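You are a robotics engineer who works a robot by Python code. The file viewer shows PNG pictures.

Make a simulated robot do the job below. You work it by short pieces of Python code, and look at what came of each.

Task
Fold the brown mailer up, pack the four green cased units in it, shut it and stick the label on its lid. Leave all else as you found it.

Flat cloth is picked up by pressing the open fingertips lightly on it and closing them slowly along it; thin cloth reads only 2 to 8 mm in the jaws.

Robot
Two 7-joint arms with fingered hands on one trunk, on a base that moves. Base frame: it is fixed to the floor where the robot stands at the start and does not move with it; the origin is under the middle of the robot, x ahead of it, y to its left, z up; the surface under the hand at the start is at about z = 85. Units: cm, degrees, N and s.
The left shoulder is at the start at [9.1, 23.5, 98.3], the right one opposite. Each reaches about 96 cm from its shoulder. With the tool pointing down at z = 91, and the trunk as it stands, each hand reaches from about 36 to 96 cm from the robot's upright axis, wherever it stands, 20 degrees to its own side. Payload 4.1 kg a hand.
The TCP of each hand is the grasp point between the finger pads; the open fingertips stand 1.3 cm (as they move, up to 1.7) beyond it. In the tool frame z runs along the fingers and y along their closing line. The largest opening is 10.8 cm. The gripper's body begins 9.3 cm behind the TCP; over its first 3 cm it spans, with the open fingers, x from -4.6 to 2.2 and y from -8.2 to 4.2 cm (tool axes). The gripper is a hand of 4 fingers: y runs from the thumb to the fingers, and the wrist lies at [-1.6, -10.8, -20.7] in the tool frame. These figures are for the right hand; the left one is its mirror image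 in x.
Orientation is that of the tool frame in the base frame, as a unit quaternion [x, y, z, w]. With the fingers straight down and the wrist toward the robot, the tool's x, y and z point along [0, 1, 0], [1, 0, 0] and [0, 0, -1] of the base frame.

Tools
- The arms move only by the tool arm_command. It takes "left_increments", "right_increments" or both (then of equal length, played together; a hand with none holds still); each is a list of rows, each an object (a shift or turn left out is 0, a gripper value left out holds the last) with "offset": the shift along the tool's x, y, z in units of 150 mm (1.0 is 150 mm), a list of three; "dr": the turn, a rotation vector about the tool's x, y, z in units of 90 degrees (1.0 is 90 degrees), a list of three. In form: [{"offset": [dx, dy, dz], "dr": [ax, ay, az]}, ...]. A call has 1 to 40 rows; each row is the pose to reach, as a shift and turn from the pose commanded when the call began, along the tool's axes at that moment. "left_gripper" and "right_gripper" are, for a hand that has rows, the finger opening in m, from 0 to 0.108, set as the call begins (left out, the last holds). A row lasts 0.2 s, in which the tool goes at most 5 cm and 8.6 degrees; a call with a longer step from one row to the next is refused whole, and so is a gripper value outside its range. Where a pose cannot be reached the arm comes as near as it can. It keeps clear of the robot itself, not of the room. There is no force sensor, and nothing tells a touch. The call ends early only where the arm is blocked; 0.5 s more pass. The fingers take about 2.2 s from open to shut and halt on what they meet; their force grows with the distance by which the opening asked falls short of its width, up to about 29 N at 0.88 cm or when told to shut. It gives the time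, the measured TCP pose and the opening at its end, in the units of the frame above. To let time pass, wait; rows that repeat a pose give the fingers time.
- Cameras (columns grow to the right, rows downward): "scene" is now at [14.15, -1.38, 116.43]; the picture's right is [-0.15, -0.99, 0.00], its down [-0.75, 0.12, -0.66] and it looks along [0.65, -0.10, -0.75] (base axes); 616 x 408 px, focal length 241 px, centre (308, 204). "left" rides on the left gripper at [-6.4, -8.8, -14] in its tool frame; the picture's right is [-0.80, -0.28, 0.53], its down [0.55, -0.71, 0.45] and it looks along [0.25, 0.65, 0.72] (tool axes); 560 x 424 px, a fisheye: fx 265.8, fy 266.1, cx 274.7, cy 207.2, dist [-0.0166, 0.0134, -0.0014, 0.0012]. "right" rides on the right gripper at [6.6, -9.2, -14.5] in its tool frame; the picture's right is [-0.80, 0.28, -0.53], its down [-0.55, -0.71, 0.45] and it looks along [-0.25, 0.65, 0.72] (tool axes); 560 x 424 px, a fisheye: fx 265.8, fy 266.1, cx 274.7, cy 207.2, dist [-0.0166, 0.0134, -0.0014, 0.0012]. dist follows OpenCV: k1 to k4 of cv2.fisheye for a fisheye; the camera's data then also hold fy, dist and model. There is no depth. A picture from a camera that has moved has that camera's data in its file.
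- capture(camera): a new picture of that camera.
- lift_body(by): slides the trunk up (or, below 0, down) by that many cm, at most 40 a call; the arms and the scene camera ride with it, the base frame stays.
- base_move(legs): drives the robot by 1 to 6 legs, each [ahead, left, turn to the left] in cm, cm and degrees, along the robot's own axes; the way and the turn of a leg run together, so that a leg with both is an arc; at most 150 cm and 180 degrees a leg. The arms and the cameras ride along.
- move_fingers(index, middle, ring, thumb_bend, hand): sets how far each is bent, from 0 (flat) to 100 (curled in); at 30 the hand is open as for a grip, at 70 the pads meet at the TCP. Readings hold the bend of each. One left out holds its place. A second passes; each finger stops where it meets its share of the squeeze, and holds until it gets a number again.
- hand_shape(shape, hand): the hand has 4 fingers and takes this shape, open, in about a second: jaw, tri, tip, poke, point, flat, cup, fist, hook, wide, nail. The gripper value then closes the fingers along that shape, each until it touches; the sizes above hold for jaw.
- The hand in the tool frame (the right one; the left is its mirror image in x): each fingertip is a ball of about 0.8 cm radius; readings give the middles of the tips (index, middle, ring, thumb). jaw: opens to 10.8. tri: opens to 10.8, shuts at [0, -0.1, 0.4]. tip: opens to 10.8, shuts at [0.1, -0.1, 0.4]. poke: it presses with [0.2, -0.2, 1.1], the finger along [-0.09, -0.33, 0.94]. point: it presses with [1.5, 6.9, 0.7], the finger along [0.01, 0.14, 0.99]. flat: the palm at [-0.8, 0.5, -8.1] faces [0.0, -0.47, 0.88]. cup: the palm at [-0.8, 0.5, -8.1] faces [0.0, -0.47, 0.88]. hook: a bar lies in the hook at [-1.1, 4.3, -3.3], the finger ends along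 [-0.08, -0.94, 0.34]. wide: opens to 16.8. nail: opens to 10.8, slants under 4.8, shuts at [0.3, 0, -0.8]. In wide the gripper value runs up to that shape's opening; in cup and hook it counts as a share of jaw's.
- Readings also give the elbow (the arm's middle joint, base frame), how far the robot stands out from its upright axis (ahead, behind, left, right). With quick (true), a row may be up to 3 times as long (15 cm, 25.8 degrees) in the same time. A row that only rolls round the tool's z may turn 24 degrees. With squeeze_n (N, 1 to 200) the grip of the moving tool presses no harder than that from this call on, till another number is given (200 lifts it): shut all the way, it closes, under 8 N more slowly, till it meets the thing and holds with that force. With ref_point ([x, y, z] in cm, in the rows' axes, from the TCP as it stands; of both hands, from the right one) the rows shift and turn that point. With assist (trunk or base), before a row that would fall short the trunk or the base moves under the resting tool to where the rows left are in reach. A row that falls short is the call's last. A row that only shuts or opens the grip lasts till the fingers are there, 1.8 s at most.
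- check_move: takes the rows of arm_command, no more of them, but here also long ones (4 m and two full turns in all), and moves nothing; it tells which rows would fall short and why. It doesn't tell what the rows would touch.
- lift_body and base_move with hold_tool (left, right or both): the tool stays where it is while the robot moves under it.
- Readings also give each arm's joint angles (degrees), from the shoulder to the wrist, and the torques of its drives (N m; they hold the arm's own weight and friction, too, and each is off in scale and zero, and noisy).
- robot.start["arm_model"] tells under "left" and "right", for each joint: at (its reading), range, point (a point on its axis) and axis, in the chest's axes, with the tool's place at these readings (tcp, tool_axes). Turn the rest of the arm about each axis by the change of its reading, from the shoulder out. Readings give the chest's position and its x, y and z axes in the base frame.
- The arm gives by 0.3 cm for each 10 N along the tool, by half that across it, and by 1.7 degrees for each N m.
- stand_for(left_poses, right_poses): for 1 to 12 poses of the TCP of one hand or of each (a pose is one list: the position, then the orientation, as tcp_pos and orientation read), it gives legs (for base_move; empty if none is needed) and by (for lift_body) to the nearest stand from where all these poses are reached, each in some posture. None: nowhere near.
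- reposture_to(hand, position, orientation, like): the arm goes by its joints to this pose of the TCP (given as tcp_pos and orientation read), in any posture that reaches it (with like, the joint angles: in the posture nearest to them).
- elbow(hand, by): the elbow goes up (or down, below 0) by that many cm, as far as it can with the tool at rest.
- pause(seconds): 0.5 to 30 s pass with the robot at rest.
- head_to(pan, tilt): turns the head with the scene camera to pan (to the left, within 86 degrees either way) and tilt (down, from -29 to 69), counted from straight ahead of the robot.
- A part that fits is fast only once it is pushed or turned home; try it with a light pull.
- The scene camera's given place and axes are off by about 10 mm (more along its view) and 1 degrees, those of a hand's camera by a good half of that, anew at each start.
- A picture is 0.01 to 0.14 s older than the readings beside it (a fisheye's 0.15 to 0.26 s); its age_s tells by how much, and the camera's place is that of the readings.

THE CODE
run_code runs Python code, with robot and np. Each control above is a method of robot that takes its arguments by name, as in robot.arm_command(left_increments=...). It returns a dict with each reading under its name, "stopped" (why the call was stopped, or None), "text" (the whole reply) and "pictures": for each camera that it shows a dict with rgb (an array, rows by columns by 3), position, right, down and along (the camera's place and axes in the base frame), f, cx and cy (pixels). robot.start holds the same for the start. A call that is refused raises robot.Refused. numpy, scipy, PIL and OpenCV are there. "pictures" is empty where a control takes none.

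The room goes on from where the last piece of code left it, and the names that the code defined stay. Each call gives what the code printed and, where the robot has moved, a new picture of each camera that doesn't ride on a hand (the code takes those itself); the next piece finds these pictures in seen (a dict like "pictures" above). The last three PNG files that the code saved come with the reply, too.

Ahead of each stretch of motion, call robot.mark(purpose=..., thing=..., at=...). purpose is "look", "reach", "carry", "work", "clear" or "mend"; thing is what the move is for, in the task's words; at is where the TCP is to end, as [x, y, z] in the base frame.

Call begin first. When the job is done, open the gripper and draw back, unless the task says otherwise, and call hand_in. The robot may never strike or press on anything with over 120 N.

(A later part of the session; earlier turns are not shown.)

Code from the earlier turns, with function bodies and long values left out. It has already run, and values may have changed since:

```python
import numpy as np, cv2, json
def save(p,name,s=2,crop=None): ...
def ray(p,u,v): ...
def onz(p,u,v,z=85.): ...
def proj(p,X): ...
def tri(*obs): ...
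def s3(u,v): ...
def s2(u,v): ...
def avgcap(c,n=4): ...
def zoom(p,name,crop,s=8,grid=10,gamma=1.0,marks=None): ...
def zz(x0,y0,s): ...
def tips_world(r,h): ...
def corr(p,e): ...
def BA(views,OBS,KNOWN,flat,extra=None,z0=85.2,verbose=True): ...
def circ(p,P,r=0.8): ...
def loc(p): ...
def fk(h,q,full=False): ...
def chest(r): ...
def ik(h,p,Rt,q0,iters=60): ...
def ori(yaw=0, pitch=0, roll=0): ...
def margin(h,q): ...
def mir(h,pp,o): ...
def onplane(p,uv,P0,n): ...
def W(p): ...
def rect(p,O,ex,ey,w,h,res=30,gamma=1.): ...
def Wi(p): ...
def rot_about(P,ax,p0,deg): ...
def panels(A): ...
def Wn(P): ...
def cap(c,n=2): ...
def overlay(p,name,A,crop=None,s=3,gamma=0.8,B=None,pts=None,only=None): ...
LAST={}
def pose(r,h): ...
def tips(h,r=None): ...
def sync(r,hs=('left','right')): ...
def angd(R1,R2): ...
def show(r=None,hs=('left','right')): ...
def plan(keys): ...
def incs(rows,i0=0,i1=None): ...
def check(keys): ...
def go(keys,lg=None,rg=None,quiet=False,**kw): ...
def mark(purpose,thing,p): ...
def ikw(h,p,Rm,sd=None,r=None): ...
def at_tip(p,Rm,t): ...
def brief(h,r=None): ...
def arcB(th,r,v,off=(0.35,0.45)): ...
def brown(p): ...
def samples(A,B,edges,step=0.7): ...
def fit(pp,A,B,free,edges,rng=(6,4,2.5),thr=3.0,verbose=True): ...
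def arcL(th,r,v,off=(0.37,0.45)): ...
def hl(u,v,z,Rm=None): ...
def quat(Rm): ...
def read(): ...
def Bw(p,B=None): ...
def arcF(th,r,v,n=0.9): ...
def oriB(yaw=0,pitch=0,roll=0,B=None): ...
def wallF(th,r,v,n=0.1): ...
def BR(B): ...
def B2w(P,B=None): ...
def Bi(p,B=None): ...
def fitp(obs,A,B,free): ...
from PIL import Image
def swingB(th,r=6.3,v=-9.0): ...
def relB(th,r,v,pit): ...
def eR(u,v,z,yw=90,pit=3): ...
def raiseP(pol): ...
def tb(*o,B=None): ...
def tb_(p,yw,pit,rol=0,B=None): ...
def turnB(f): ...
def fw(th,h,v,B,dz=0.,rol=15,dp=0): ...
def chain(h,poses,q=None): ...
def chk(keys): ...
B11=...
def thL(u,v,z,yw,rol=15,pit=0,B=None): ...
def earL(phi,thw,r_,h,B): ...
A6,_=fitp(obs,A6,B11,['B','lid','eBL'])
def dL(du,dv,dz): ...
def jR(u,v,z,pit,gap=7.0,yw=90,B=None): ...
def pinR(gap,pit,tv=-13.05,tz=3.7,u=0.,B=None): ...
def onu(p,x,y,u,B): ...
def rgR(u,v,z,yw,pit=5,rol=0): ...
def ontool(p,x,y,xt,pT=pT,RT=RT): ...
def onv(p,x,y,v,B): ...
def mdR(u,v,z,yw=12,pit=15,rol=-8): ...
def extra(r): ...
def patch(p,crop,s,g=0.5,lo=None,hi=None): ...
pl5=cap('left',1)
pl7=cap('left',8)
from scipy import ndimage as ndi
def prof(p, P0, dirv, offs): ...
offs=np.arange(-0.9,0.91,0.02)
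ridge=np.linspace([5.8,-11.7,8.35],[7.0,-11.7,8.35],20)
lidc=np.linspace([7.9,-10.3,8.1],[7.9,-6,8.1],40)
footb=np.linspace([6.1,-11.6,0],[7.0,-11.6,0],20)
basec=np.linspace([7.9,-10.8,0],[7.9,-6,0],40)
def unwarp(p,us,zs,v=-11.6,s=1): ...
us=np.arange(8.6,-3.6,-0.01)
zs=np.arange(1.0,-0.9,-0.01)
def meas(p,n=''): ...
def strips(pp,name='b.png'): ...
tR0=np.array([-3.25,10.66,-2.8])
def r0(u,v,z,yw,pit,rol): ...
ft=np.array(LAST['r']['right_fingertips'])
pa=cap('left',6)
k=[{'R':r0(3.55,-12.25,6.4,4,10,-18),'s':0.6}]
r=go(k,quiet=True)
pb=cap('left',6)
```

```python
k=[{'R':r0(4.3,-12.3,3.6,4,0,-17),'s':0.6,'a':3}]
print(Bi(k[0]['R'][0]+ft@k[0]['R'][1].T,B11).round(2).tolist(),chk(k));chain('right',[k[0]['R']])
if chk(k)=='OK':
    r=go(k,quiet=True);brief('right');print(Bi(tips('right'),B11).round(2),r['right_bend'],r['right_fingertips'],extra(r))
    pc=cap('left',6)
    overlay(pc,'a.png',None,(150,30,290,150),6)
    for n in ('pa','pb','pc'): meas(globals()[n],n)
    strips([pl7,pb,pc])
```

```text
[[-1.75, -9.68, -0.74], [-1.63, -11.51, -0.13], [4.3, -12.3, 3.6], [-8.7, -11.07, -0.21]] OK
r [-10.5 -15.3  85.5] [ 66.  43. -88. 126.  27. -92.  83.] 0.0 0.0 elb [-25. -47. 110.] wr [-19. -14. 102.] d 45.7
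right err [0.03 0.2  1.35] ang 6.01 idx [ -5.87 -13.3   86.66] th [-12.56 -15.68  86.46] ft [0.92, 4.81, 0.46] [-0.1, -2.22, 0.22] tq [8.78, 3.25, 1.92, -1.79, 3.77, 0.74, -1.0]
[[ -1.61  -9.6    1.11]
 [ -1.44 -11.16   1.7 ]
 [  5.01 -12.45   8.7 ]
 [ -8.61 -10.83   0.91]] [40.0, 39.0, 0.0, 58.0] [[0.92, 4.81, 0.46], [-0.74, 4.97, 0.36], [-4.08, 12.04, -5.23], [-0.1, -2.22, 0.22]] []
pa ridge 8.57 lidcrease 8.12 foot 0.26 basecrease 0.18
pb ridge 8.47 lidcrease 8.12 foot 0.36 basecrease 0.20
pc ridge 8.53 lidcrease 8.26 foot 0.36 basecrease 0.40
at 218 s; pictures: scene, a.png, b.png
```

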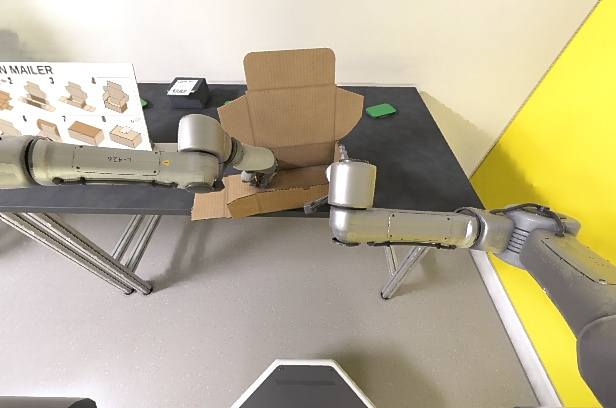

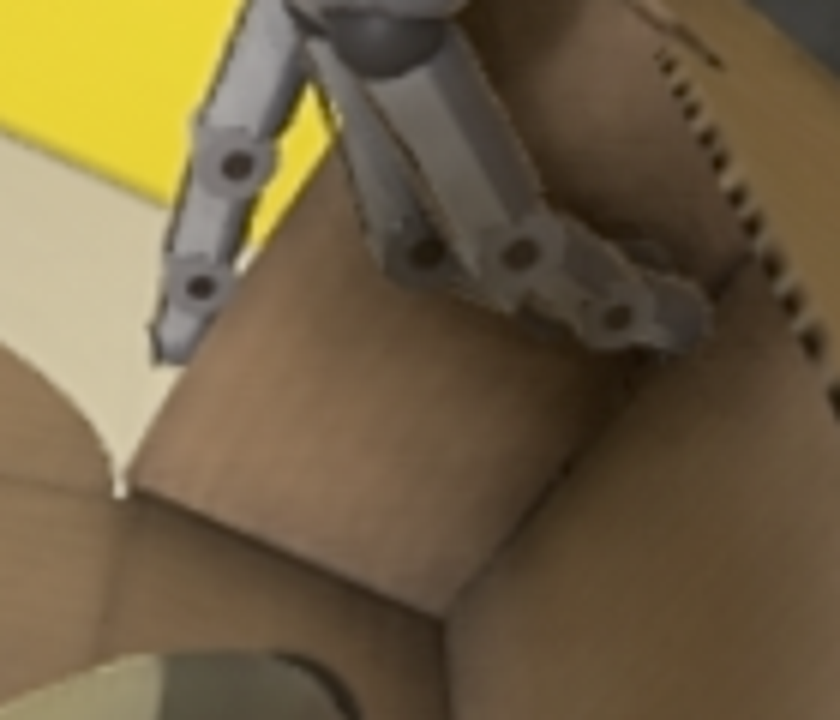

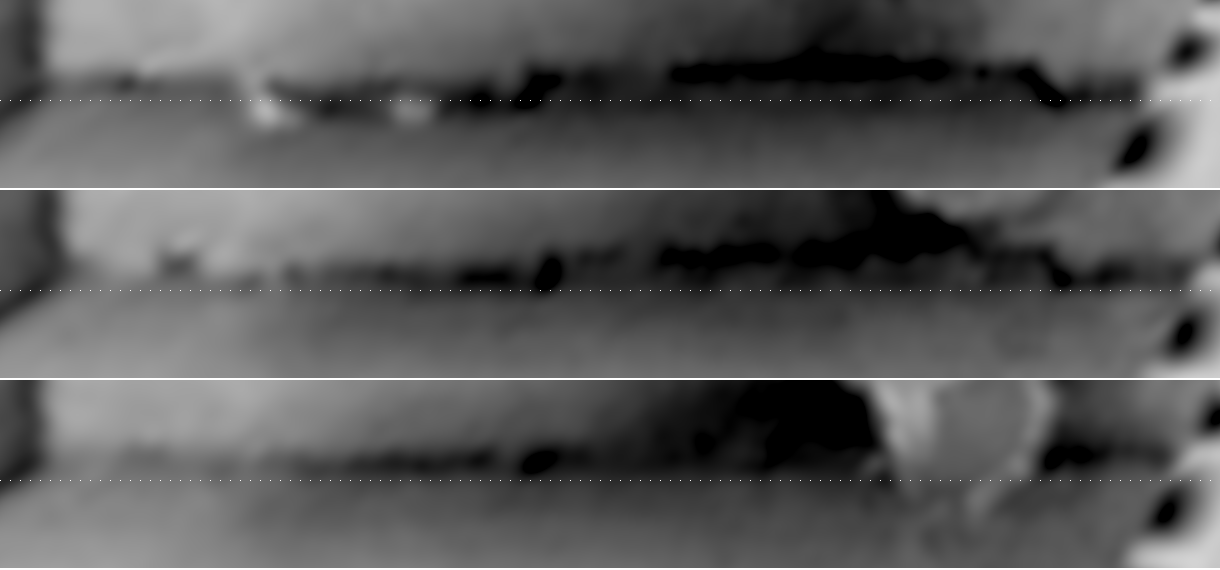

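```python
k=[{'R':r0(4.3,-12.3,5.2,0,4,-7),'s':0.8,'a':4},{'R':r0(3.9,-11.6,9.9,0,10,-8),'s':1.5,'a':4}]
for q in k: print(Bi(q['R'][0]+ft@q['R'][1].T,B11).round(2).tolist())
print(chk(k))
if chk(k)=='OK':
    mark('clear','brown mailer: right inner wall',k[-1]['R'][0])
    r=go(k,quiet=True);brief('right');print(Bi(tips('right'),B11).round(2),r['right_bend'],r['right_fingertips'],extra(r))
    pd=cap('left',6)
    overlay(pd,'a.png',None,(150,30,290,150),6)
    for n in ('pb','pc','pd'): meas(globals()[n],n)
    strips([pb,pc,pd])
```

```text
[[-1.27, -8.56, 1.06], [-1.3, -10.47, 1.33], [4.3, -12.3, 5.2], [-8.31, -9.54, 0.93]]
[[-1.2, -7.92, 5.13], [-1.26, -9.83, 5.44], [3.9, -11.6, 9.9], [-8.19, -8.9, 4.29]]
OK
right err [-0.09  0.11  0.12] ang 0.16 idx [ -5.82 -11.48  90.8 ] th [-12.56 -13.59  89.95] ft [0.92, 4.81, 0.46] [-0.1, -2.22, 0.22] tq [17.42, 4.81, 8.95, 2.9, -1.57, -0.11, -0.05]
[[ -1.27  -7.82   5.25]
 [ -1.34  -9.76   5.59]
 [  3.61 -11.61   9.52]
 [ -8.26  -8.77   4.4 ]] [40.0, 40.0, 2.0, 57.0] [[0.92, 4.81, 0.46], [-1.05, 4.8, 0.38], [-3.29, 10.36, -2.34], [-0.1, -2.22, 0.22]] []
pb ridge 8.47 lidcrease 8.12 foot 0.36 basecrease 0.20
pc ridge 8.53 lidcrease 8.26 foot 0.36 basecrease 0.40
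pd ridge 8.77 lidcrease 8.26 foot -0.10 basecrease 0.50
at 219 s; pictures: scene, a.png, b.png
```

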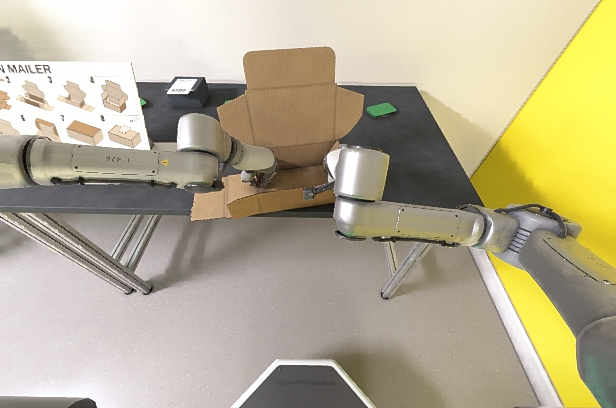

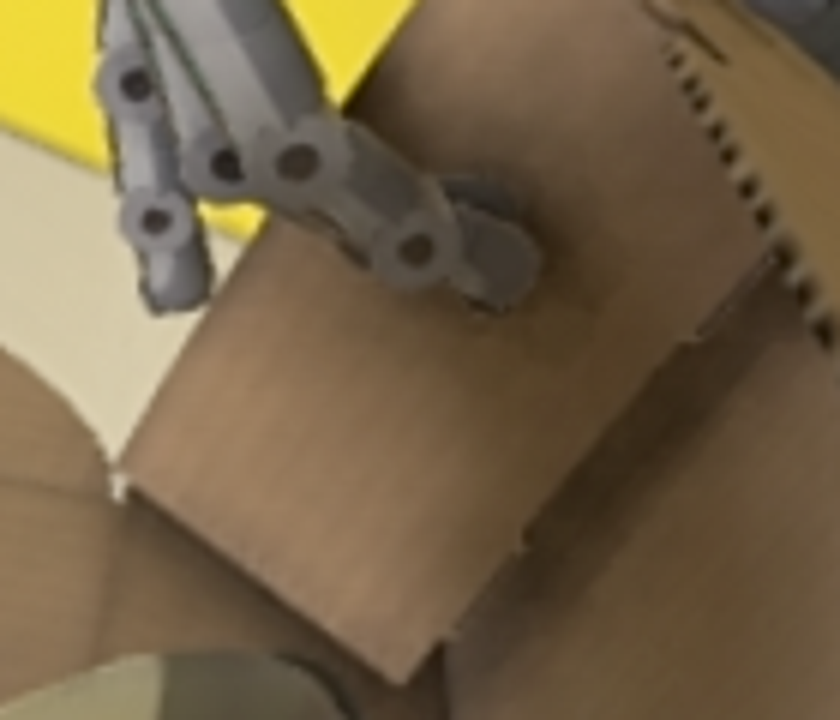

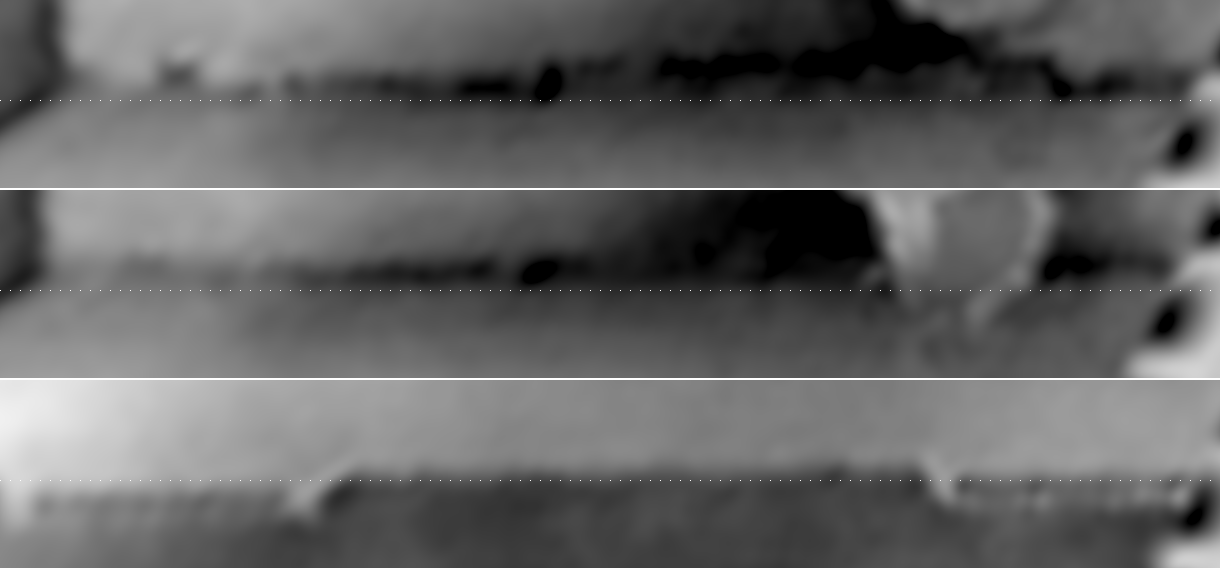

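```python
Pa=at_tip(Bw([4.8,-12.45,8.6],B11),oriB(-1,-6,-20,B11),(-4.3,12.3,-6.0))
print(Bi(Pa[0]+ft@Pa[1].T,B11).round(2).tolist())
Pf=(Pa[0]+BR(B11).apply([0,-0.3,-2.4]),oriB(6,-16,-15,B11))
k=[{'R':r0(3.75,-12.4,9.9,3,13,-16),'s':1.0,'a':4},{'R':r0(3.75,-12.35,6.4,4,8,-18),'s':0.9,'a':3},{'R':r0(4.1,-12.35,3.6,4,-3,-17),'s':0.9,'a':4},{'R':Pf,'s':0.7,'a':3}]
for q in k: print(Bi(q['R'][0]+ft@q['R'][1].T,B11).round(2).tolist())
print(chk(k));chain('right',[q['R'] for q in k])
```

```text
[[-3.42, -9.61, 1.57], [-3.39, -11.41, 2.27], [2.82, -12.52, 5.42], [-10.37, -10.37, 2.88]]
[[-1.14, -9.54, 4.41], [-1.18, -11.39, 4.96], [3.75, -12.4, 9.9], [-8.05, -10.82, 3.33]]
[[-1.63, -9.76, 1.24], [-1.6, -11.59, 1.87], [3.75, -12.35, 6.4], [-8.58, -11.14, 0.8]]
[[-2.17, -9.75, -0.42], [-2.02, -11.57, 0.18], [4.1, -12.35, 3.6], [-9.08, -11.14, 0.47]]
[[-3.81, -9.31, -1.57], [-3.48, -11.14, -1.05], [3.28, -11.76, 0.89], [-10.3, -10.92, 0.85]]
OK
r [-10.  -15.   89.6] [  54.   41.  -76.  130.    9. -100.   75.] 0.0 0.0 elb [-28. -48. 102.] wr [-21. -14. 104.] d 42.3
r [-10.4 -15.3  86.8] [ 61.  43. -85. 129.  16. -96.  82.] 0.0 0.0 elb [-26. -48. 106.] wr [-21. -14. 102.] d 43.7
r [-10.8 -15.4  86.1] [ 74.  45. -93. 127.  34. -88.  87.] 0.0 0.0 elb [-24. -47. 114.] wr [-18. -14. 103.] d 45.6
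r [-12.1 -15.3  86. ] [ 80.  45. -94. 124.  52. -81.  81.] 0.0 0.0 elb [-23. -46. 118.] wr [-16. -13. 104.] d 47.6
at 219 s; pictures: scene
```

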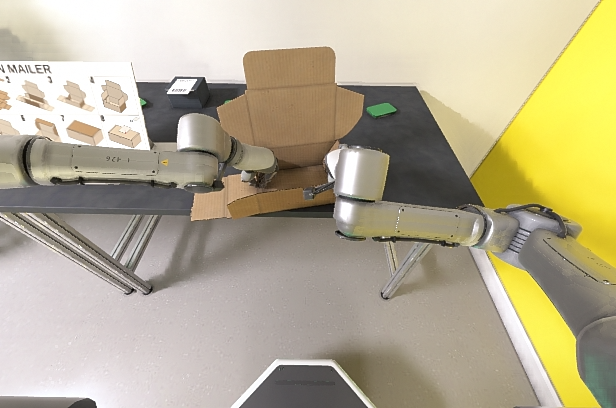

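```python
mark('work','brown mailer: right inner wall',k[-1]['R'][0])
r=go(k[:3],quiet=True);brief('right');print(Bi(tips('right'),B11).round(2),r['right_bend'],r['right_fingertips'],extra(r))
pe=cap('left',6)
overlay(pe,'a.png',None,(150,30,290,150),6)
for n in ('pb','pc','pe'): meas(globals()[n],n)
strips([pb,pc,pe])
```

```text
right err [0.09 0.03 1.37] ang 5.64 idx [ -6.19 -13.6   86.96] th [-12.89 -15.97  87.18] ft [0.92, 4.81, 0.46] [-0.1, -2.22, 0.22] tq [6.75, 2.8, -0.39, -1.75, 4.53, 0.9, -1.0]
[[ -1.98  -9.84   1.41]
 [ -1.69 -11.32   1.96]
 [  4.38 -13.77   7.22]
 [ -8.98 -11.06   1.63]] [40.0, 38.0, 0.0, 58.0] [[0.92, 4.81, 0.46], [-0.66, 5.06, 0.37], [-4.7, 11.23, -3.65], [-0.1, -2.22, 0.22]] []
pb ridge 8.47 lidcrease 8.12 foot 0.36 basecrease 0.20
pc ridge 8.53 lidcrease 8.26 foot 0.36 basecrease 0.40
pe ridge 8.57 lidcrease 8.28 foot 0.42 basecrease 0.50
at 222 s; pictures: scene, a.png, b.png
```

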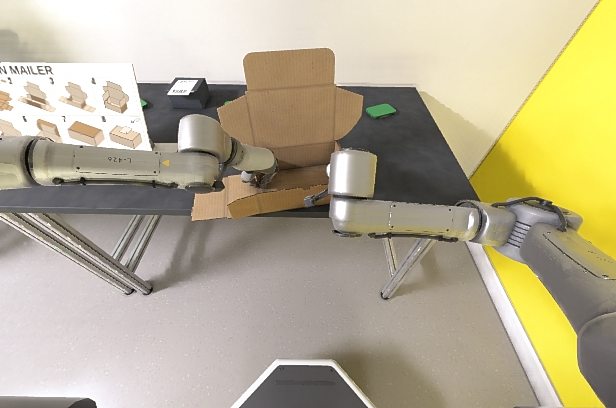

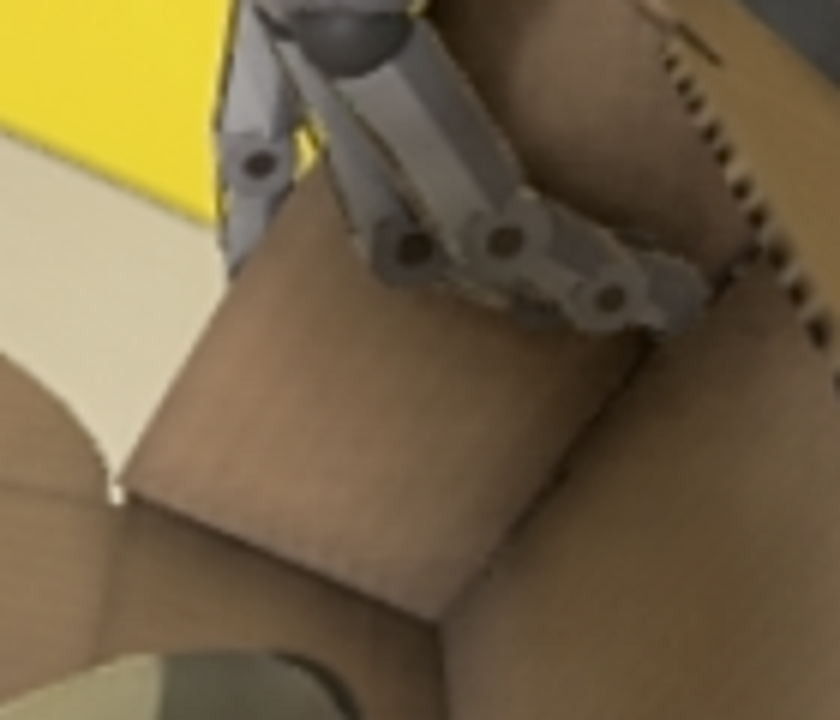

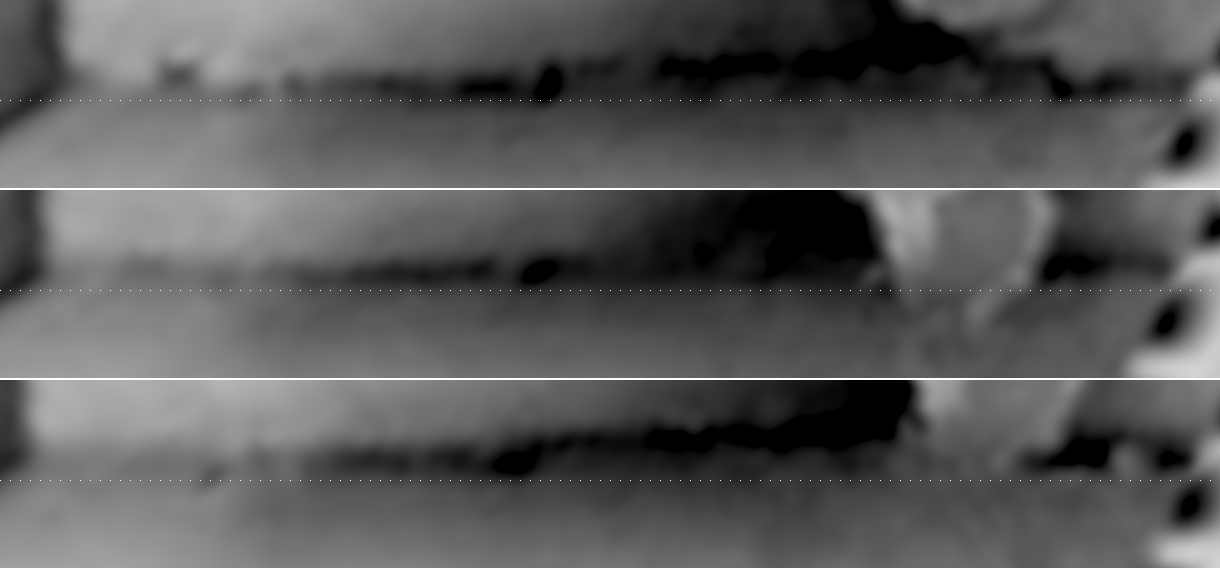

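```python
B13=dict(B11);B13['yaw']=B11['yaw']+2.5
d=Bw([1.4,11.7,0],B11)-Bw([1.4,11.7,0],B13);B13['u']+=d[0];B13['v']+=d[1]-0.4
A7=dict(A6);A7['F']=87
overlay(pe,'a.png',A7,(140,0,480,360),3.5,B=B13)
print(B13)
def segs_hand(ring='flat'):
    S=[]
    for x in (0.9,-1.0):
        S+=[((x,3.2,-8.6),(x,5.05,-4.05),0.95),((x,5.05,-4.05),(x,5.15,-1.35),0.85),((x,5.15,-1.35),(x,4.8,0.4),0.75)]
    S+=[((-2.8,3.2,-8.6),(-3.3,10.5,-2.5),0.85)]
    S+=[((-0.1,-2.2,0.2),(-0.3,-3.6,-1.6),0.85),((-0.3,-3.6,-1.6),(0,-5,-4.5),1.2),((0,-5,-4.5),(0.5,-3.5,-9),1.7)]
    return S
def boxd(P,lo,hi):
    q=np.maximum(np.maximum(lo-P,P-hi),0);return np.linalg.norm(q,axis=1)
def clear(P,S,boxes,B):
    out=[]
    for a,b,rad in S:
        Q=Bi(P[0]+np.linspace(a,b,12)@P[1].T,B)
        out.append(min((boxd(Q,np.array(lo),np.array(hi))-rad).min() for lo,hi in boxes))
    return np.round(out,1)
boxes=[((-7.0,-13.05,0),(8.8,-12.1,8.6)),((-7.3,-12.5,0),(-6.6,12,8.1))]
ks=[mdR(-1.5,-11.45,4.9,3,13,-16),mdR(-1.8,-11.55,4.9,25,9,-17),mdR(-1.8,-11.55,4.7,50,0,-12),mdR(-1.5,-11.55,4.4,72,-4,-6),mdR(-0.5,-11.45,4.0,92,-5,0)]
for P in ks: print(clear(P,segs_hand(),boxes,B11))
k=[{'R':P,'s':2,'a':7} for P in ks]
print(chk(k));chain('right',ks)
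```

```text
{'u': np.float64(-5.364549009898646), 'v': np.float64(-3.929709739063318), 'z': 85.55, 'yaw': np.float64(12.09560629642556), 'pit': 0, 'rol': 0}
[ 2.7  2.1  1.7  0.9  0.3 -0.1  0.   0.2  1.6  3. ]
[ 1.9  1.9  1.5  0.7  0.2 -0.2  0.7  0.7  2.   3.3]
[ 1.5  1.4  1.   0.4  0.2 -0.2  1.8  2.4  3.2  3.6]
[ 0.8  0.8  0.4  0.3  0.2 -0.2  2.1  4.   4.9  5.2]
[ 0.2  0.2 -0.2  0.2  0.3 -0.1  2.3  4.5  5.4  5.9]
OK
r [-10.3 -15.1  89.4] [ 54.  41. -76. 130.   8. -99.  76.] 0.0 0.0 elb [-28. -48. 102.] wr [-22. -15. 103.] d 42.4
r [-10.2 -17.1  89.8] [ 54.  54. -76. 133.  15. -75.  60.] 0.0 0.0 elb [-31. -54. 107.] wr [-20. -20. 104.] d 41.6
r [ -9.1 -18.9  90.4] [ 61.  62. -73. 128.  48. -52.  26.] 0.0 0.0 elb [-32. -57. 114.] wr [-14. -24. 107.] d 45.6
r [ -7.1 -19.8  90.5] [ 67.  61. -70. 116.  86. -51. -17.] 0.0 0.0 elb [-30. -56. 116.] wr [ -8. -26. 107.] d 51.3
r [ -4.5 -19.8  90.3] [ 66.  51. -61.  97. 105. -71. -48.] 0.0 0.0 elb [-27. -51. 113.] wr [ -2. -25. 107.] d 57.7
at 222 s; pictures: scene, a.png
```

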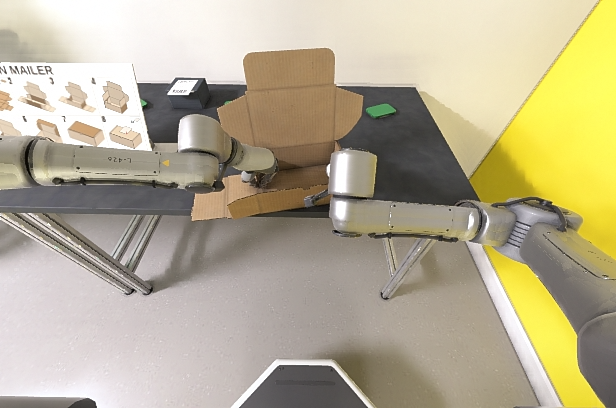

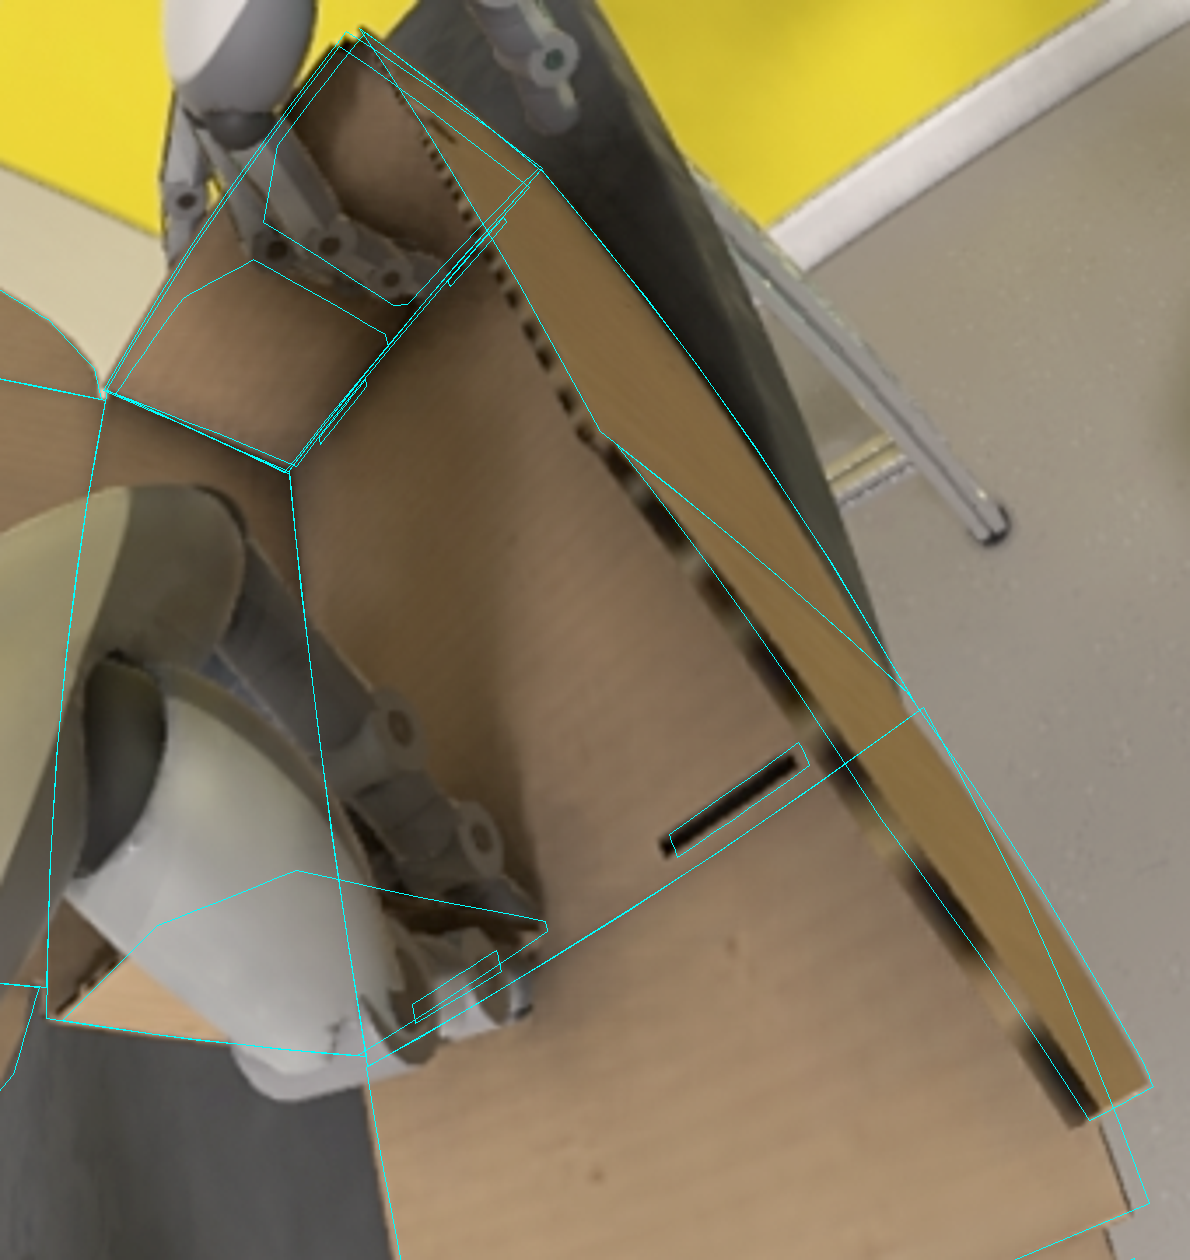

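```python
ks=[mdR(-1.5,-11.7,4.9,3,11,-17),mdR(-1.8,-11.75,4.9,25,7,-17),mdR(-1.8,-11.75,4.7,50,0,-12),mdR(-1.5,-11.7,4.4,72,-4,-6),mdR(-0.8,-11.55,3.8,92,-5,0)]
k=[{'R':P,'s':1.5,'a':7} for P in ks]
mark('work','brown mailer: right inner wall',ks[-1][0])
print(chk(k))
r=go(k,quiet=True);brief('right');print(Bi(tips('right'),B11).round(2),r['right_bend'],r['right_fingertips'],extra(r))
pf=cap('left',4);pr=cap('right',4)
overlay(pf,'a.png',A7,(140,0,480,360),3,B=B13)
meas(pf,'pf')
zoom(pr,'b.png',(0,0,560,424),2)
```

```text
OK
right err [ 0.59 -0.66  0.27] ang 6.07 idx [ -6.07 -14.67  89.94] th [ -3.84 -22.81  90.32] ft [1.29, 6.11, 0.04] [-0.1, -2.22, 0.22] tq [21.53, -0.88, 9.14, 7.5, 2.83, -0.65, -1.33]
[[ -2.04 -10.92   4.39]
 [  0.07 -10.72   4.15]
 [  4.49 -12.39   4.36]
 [ -1.2  -19.31   4.77]] [32.0, 28.0, 32.0, 58.0] [[1.29, 6.11, 0.04], [-0.79, 6.46, 0.31], [-5.32, 5.08, 0.31], [-0.1, -2.22, 0.22]] []
pf ridge 8.37 lidcrease 8.52 foot -0.38 basecrease 0.42
at 226 s; pictures: scene, a.png, b.png
```

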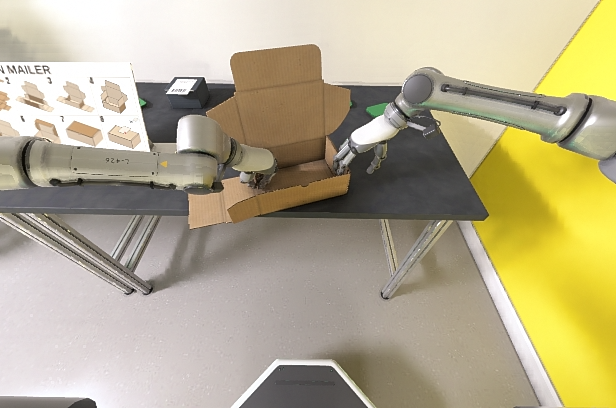

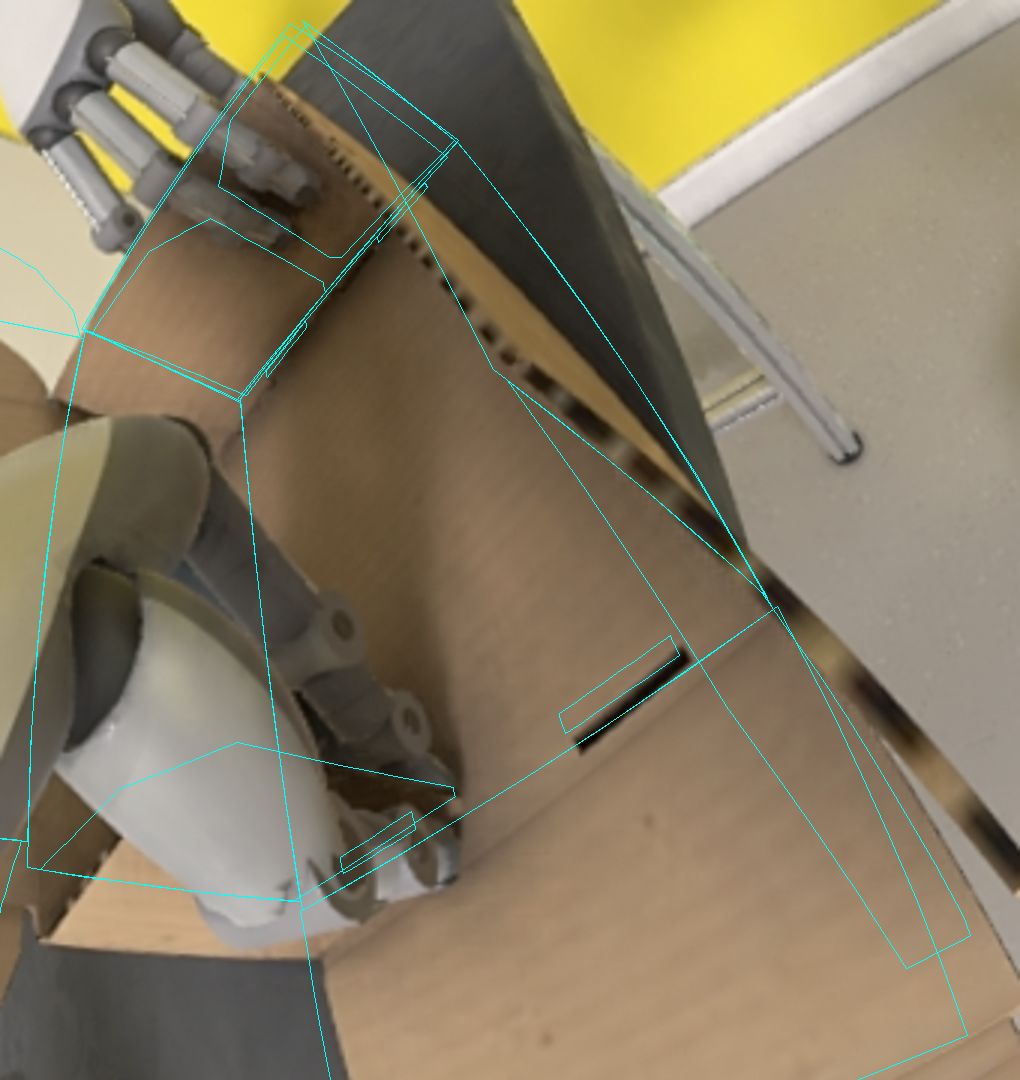

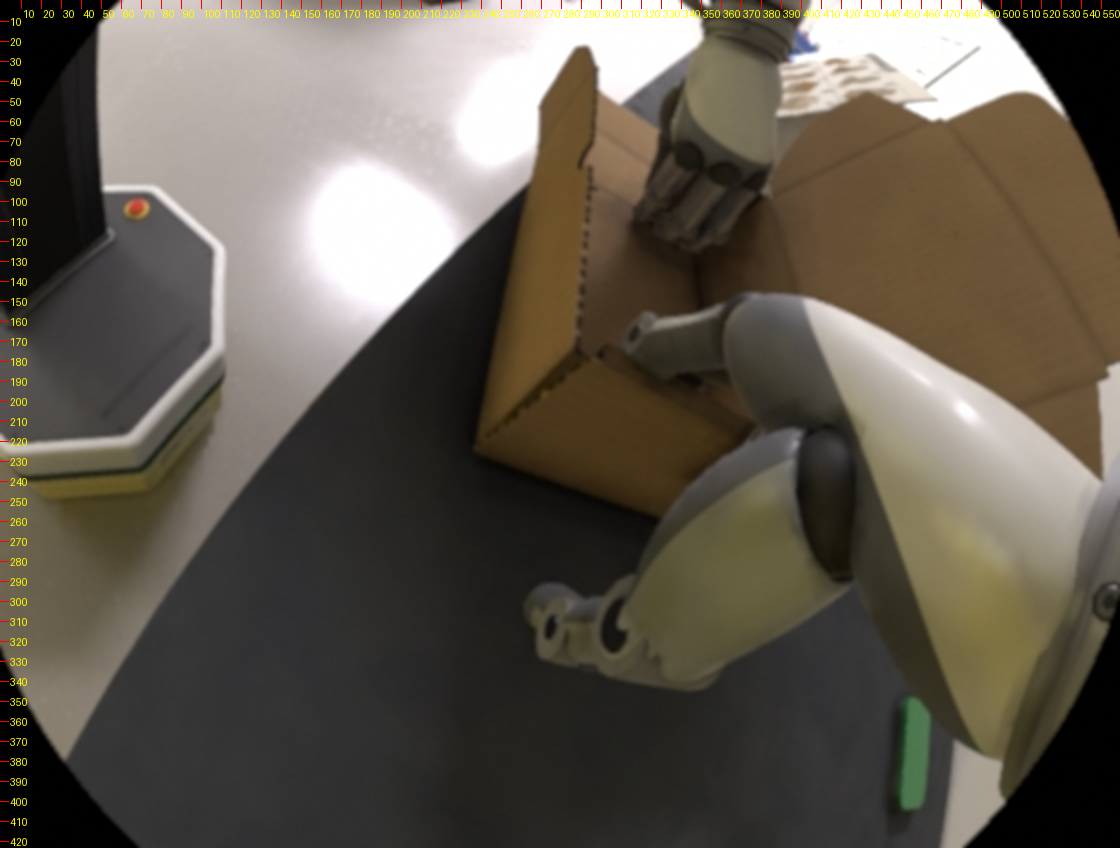

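```python
ps=cap('scene',4)
B14=dict(B11);B14['yaw']=B11['yaw']+10
d=Bw([1.4,11.7,0],B11)-Bw([1.4,11.7,0],B14);B14['u']+=d[0];B14['v']+=d[1]
overlay(pf,'a.png',A7,(100,0,560,424),2.6,B=B14)
overlay(pr,'b.png',A7,(200,0,560,300),3.4,B=B14)
overlay(ps,'c.png',A7,(170,30,400,240),5,B=B14)
```

```text
at 226 s; pictures: a.png, b.png, c.png
```

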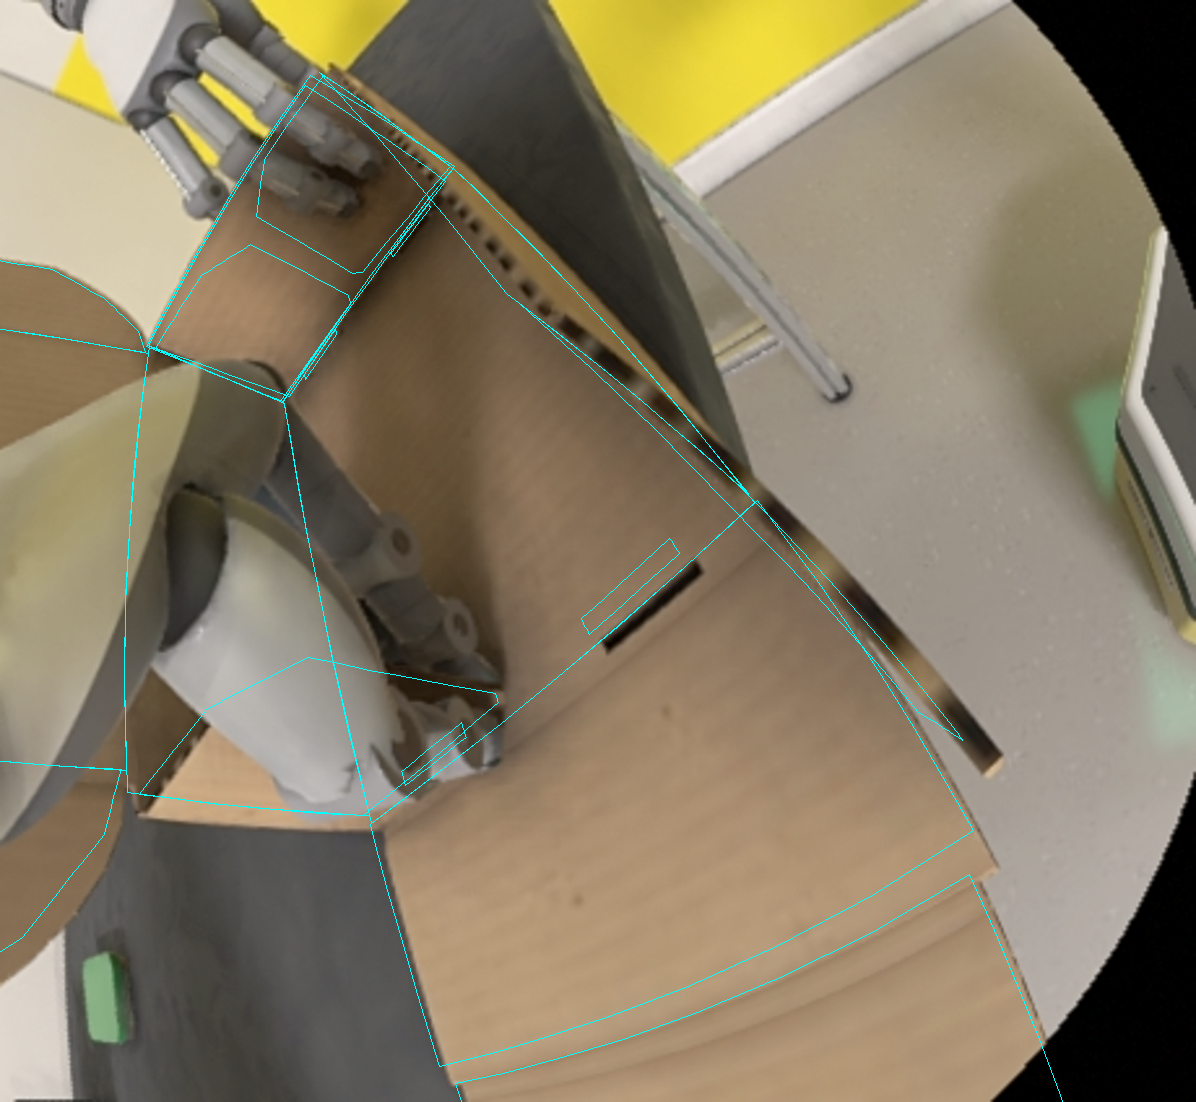

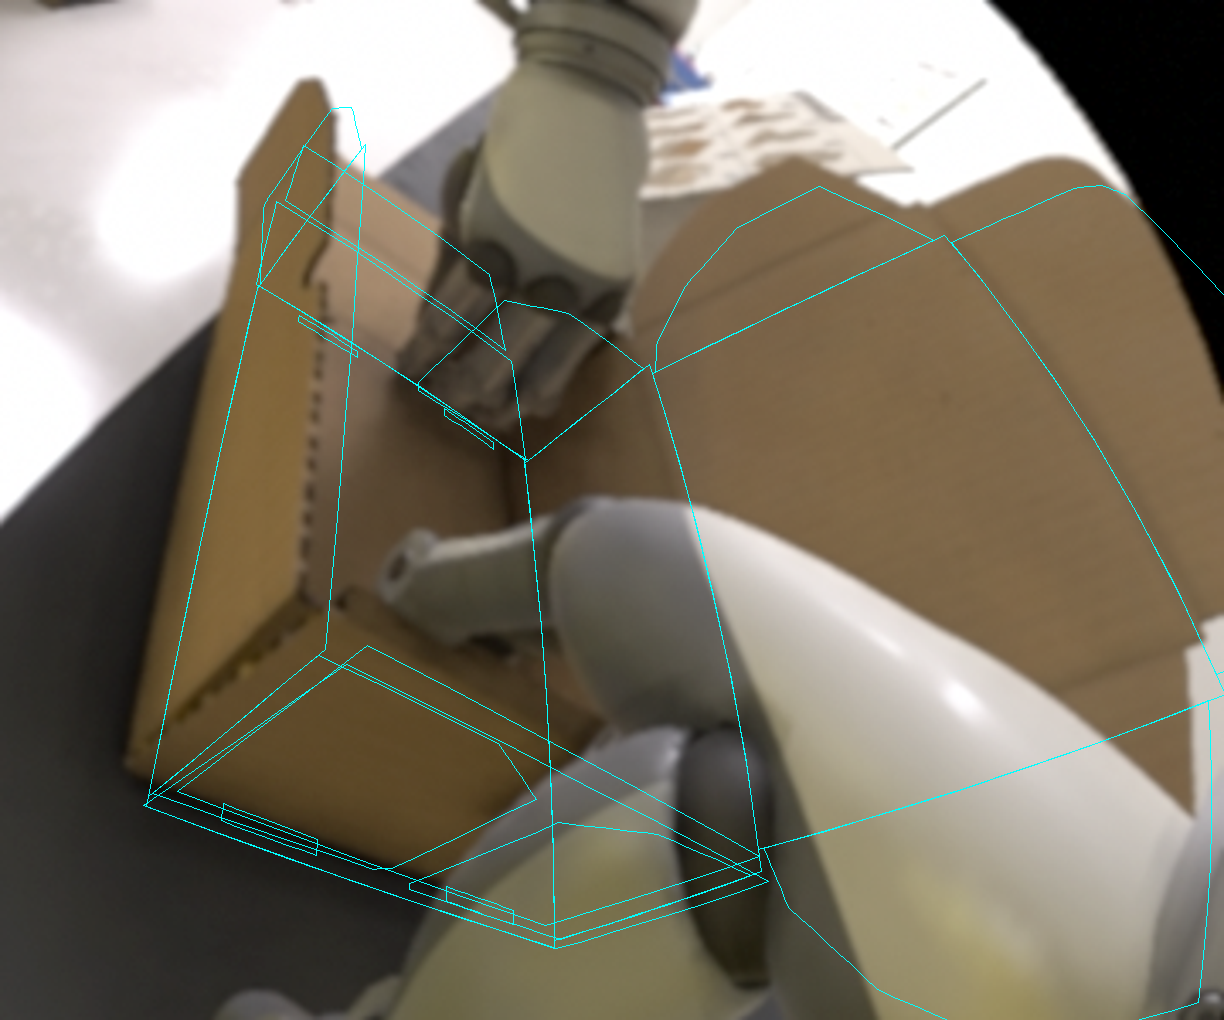

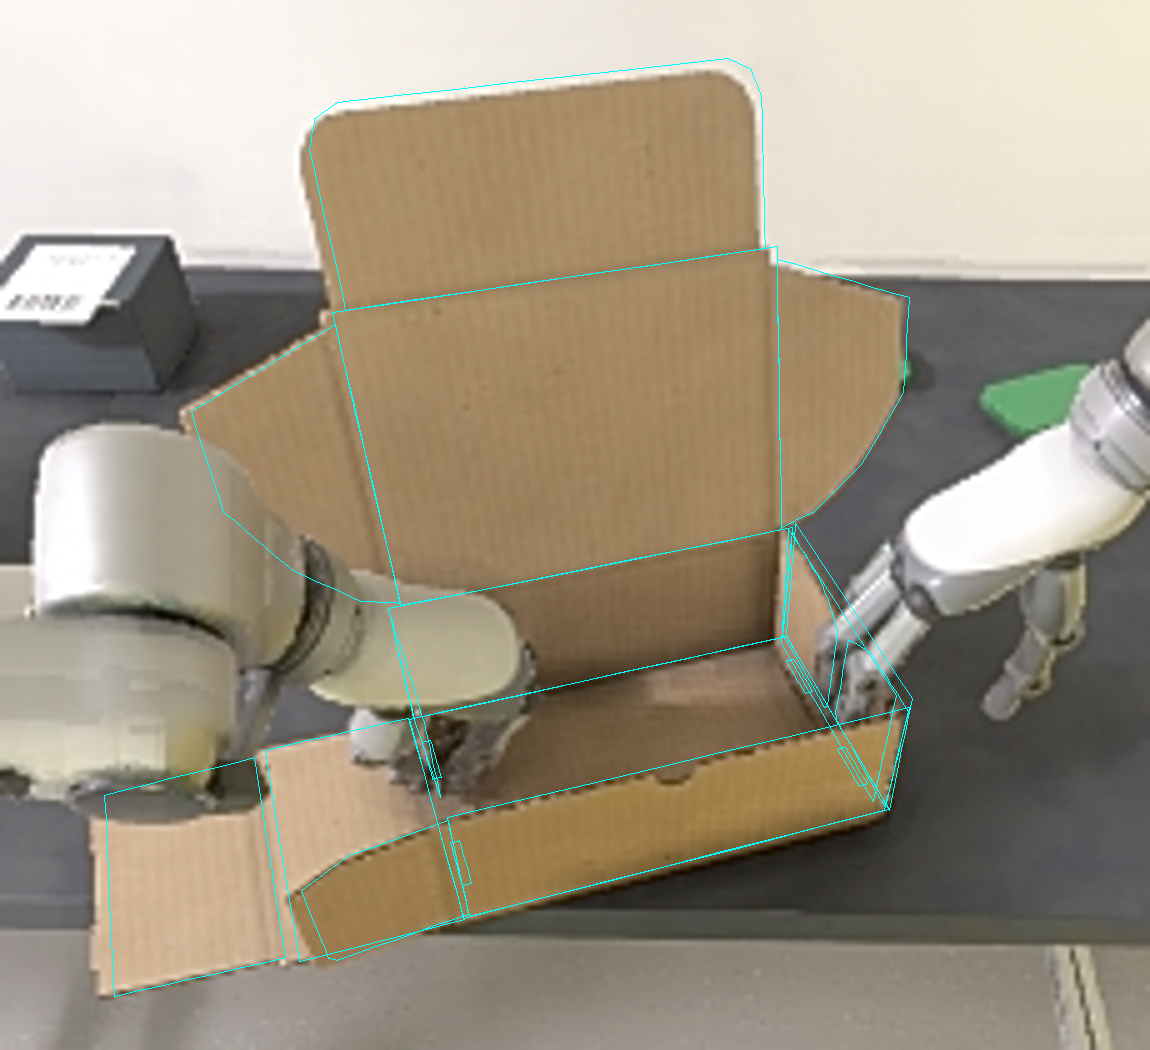

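```python
zl=lambda x,y:(100+x/2.6-.5,y/2.6-.5);zr=lambda x,y:(200+x/3.4-.5,y/3.4-.5);zs_=lambda x,y:(170+x/5-.5,30+y/5-.5)
obs=[(pf,'slotL-1',3,zl(608,654)),(pf,'slotL-1',2,zl(704,572)),(pf,'SL',1,zl(997,868)),(pf,'SL',3,zl(385,830)),(pf,'F',1,zl(333,66)),(pf,'B',1,zl(146,350)),(pf,'eFL',4,zl(996,768)),(pf,'B',2,zl(140,812)),
(pr,'F',1,zr(303,597)),(pr,'base',0,zr(135,757)),(pr,'SR',1,zr(322,612)),
(ps,'IL',1,zs_(100,996)),(ps,'F',1,zs_(903,708)),(ps,'base',0,zs_(886,812)),(ps,'base',1,zs_(778,642))]
A8,B15=fitp(obs,A7,B14,['u','v','yaw','F','B','eFL'])
A8,B15=fit([pf,pr,ps],A8,B15,['lid'],{'tuck':[0,3,6],'dR':[2,3,4]})
overlay(pf,'a.png',A8,(100,0,560,424),2.6,B=B15)
overlay(pr,'b.png',A8,(200,0,560,300),3.4,B=B15)
print(Bi(tips('right'),B15).round(2),Bi(tips('left'),B15).round(2));brief('left')
```

```text
{'u': -4.5, 'v': -2.69, 'yaw': 18.68, 'F': 86.87, 'B': 89.21, 'eFL': -5.83} res [  0.3   0.4   0.2   1.1   1.5   0.7  -2.4   3.6  -1.1  -1.1   2.   -1.  -78.2 -78.3  -4.5   1.   -0.2  -0.2  -0.9   2.8   0.4  -0.3  -1.    0.9  -1.    2.4
  -1.5   1.8   0.5   0.6]
{'lid': -11.57} n [32, 0, 66] med 0.37
[[ -5.32 -10.85   4.39]
 [ -3.21 -10.99   4.15]
 [  0.9  -13.33   4.36]
 [ -5.82 -19.27   4.77]] [[ 1.2  10.2   0.74]
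 [ 2.81 10.11  1.09]
 [ 4.41  9.21  1.58]
 [ 1.89 11.53  0.68]]
left err [-0.36 -0.15  1.43] ang 0.86 idx [-6.63  7.36 86.29] th [-6.41  8.84 86.23] ft [-0.56, -1.05, -0.18] [0.1, -2.37, 0.11] tq [10.59, 3.49, 3.05, -1.21, 0.01, 0.36, -0.15]
at 226 s; pictures: a.png, b.png
```

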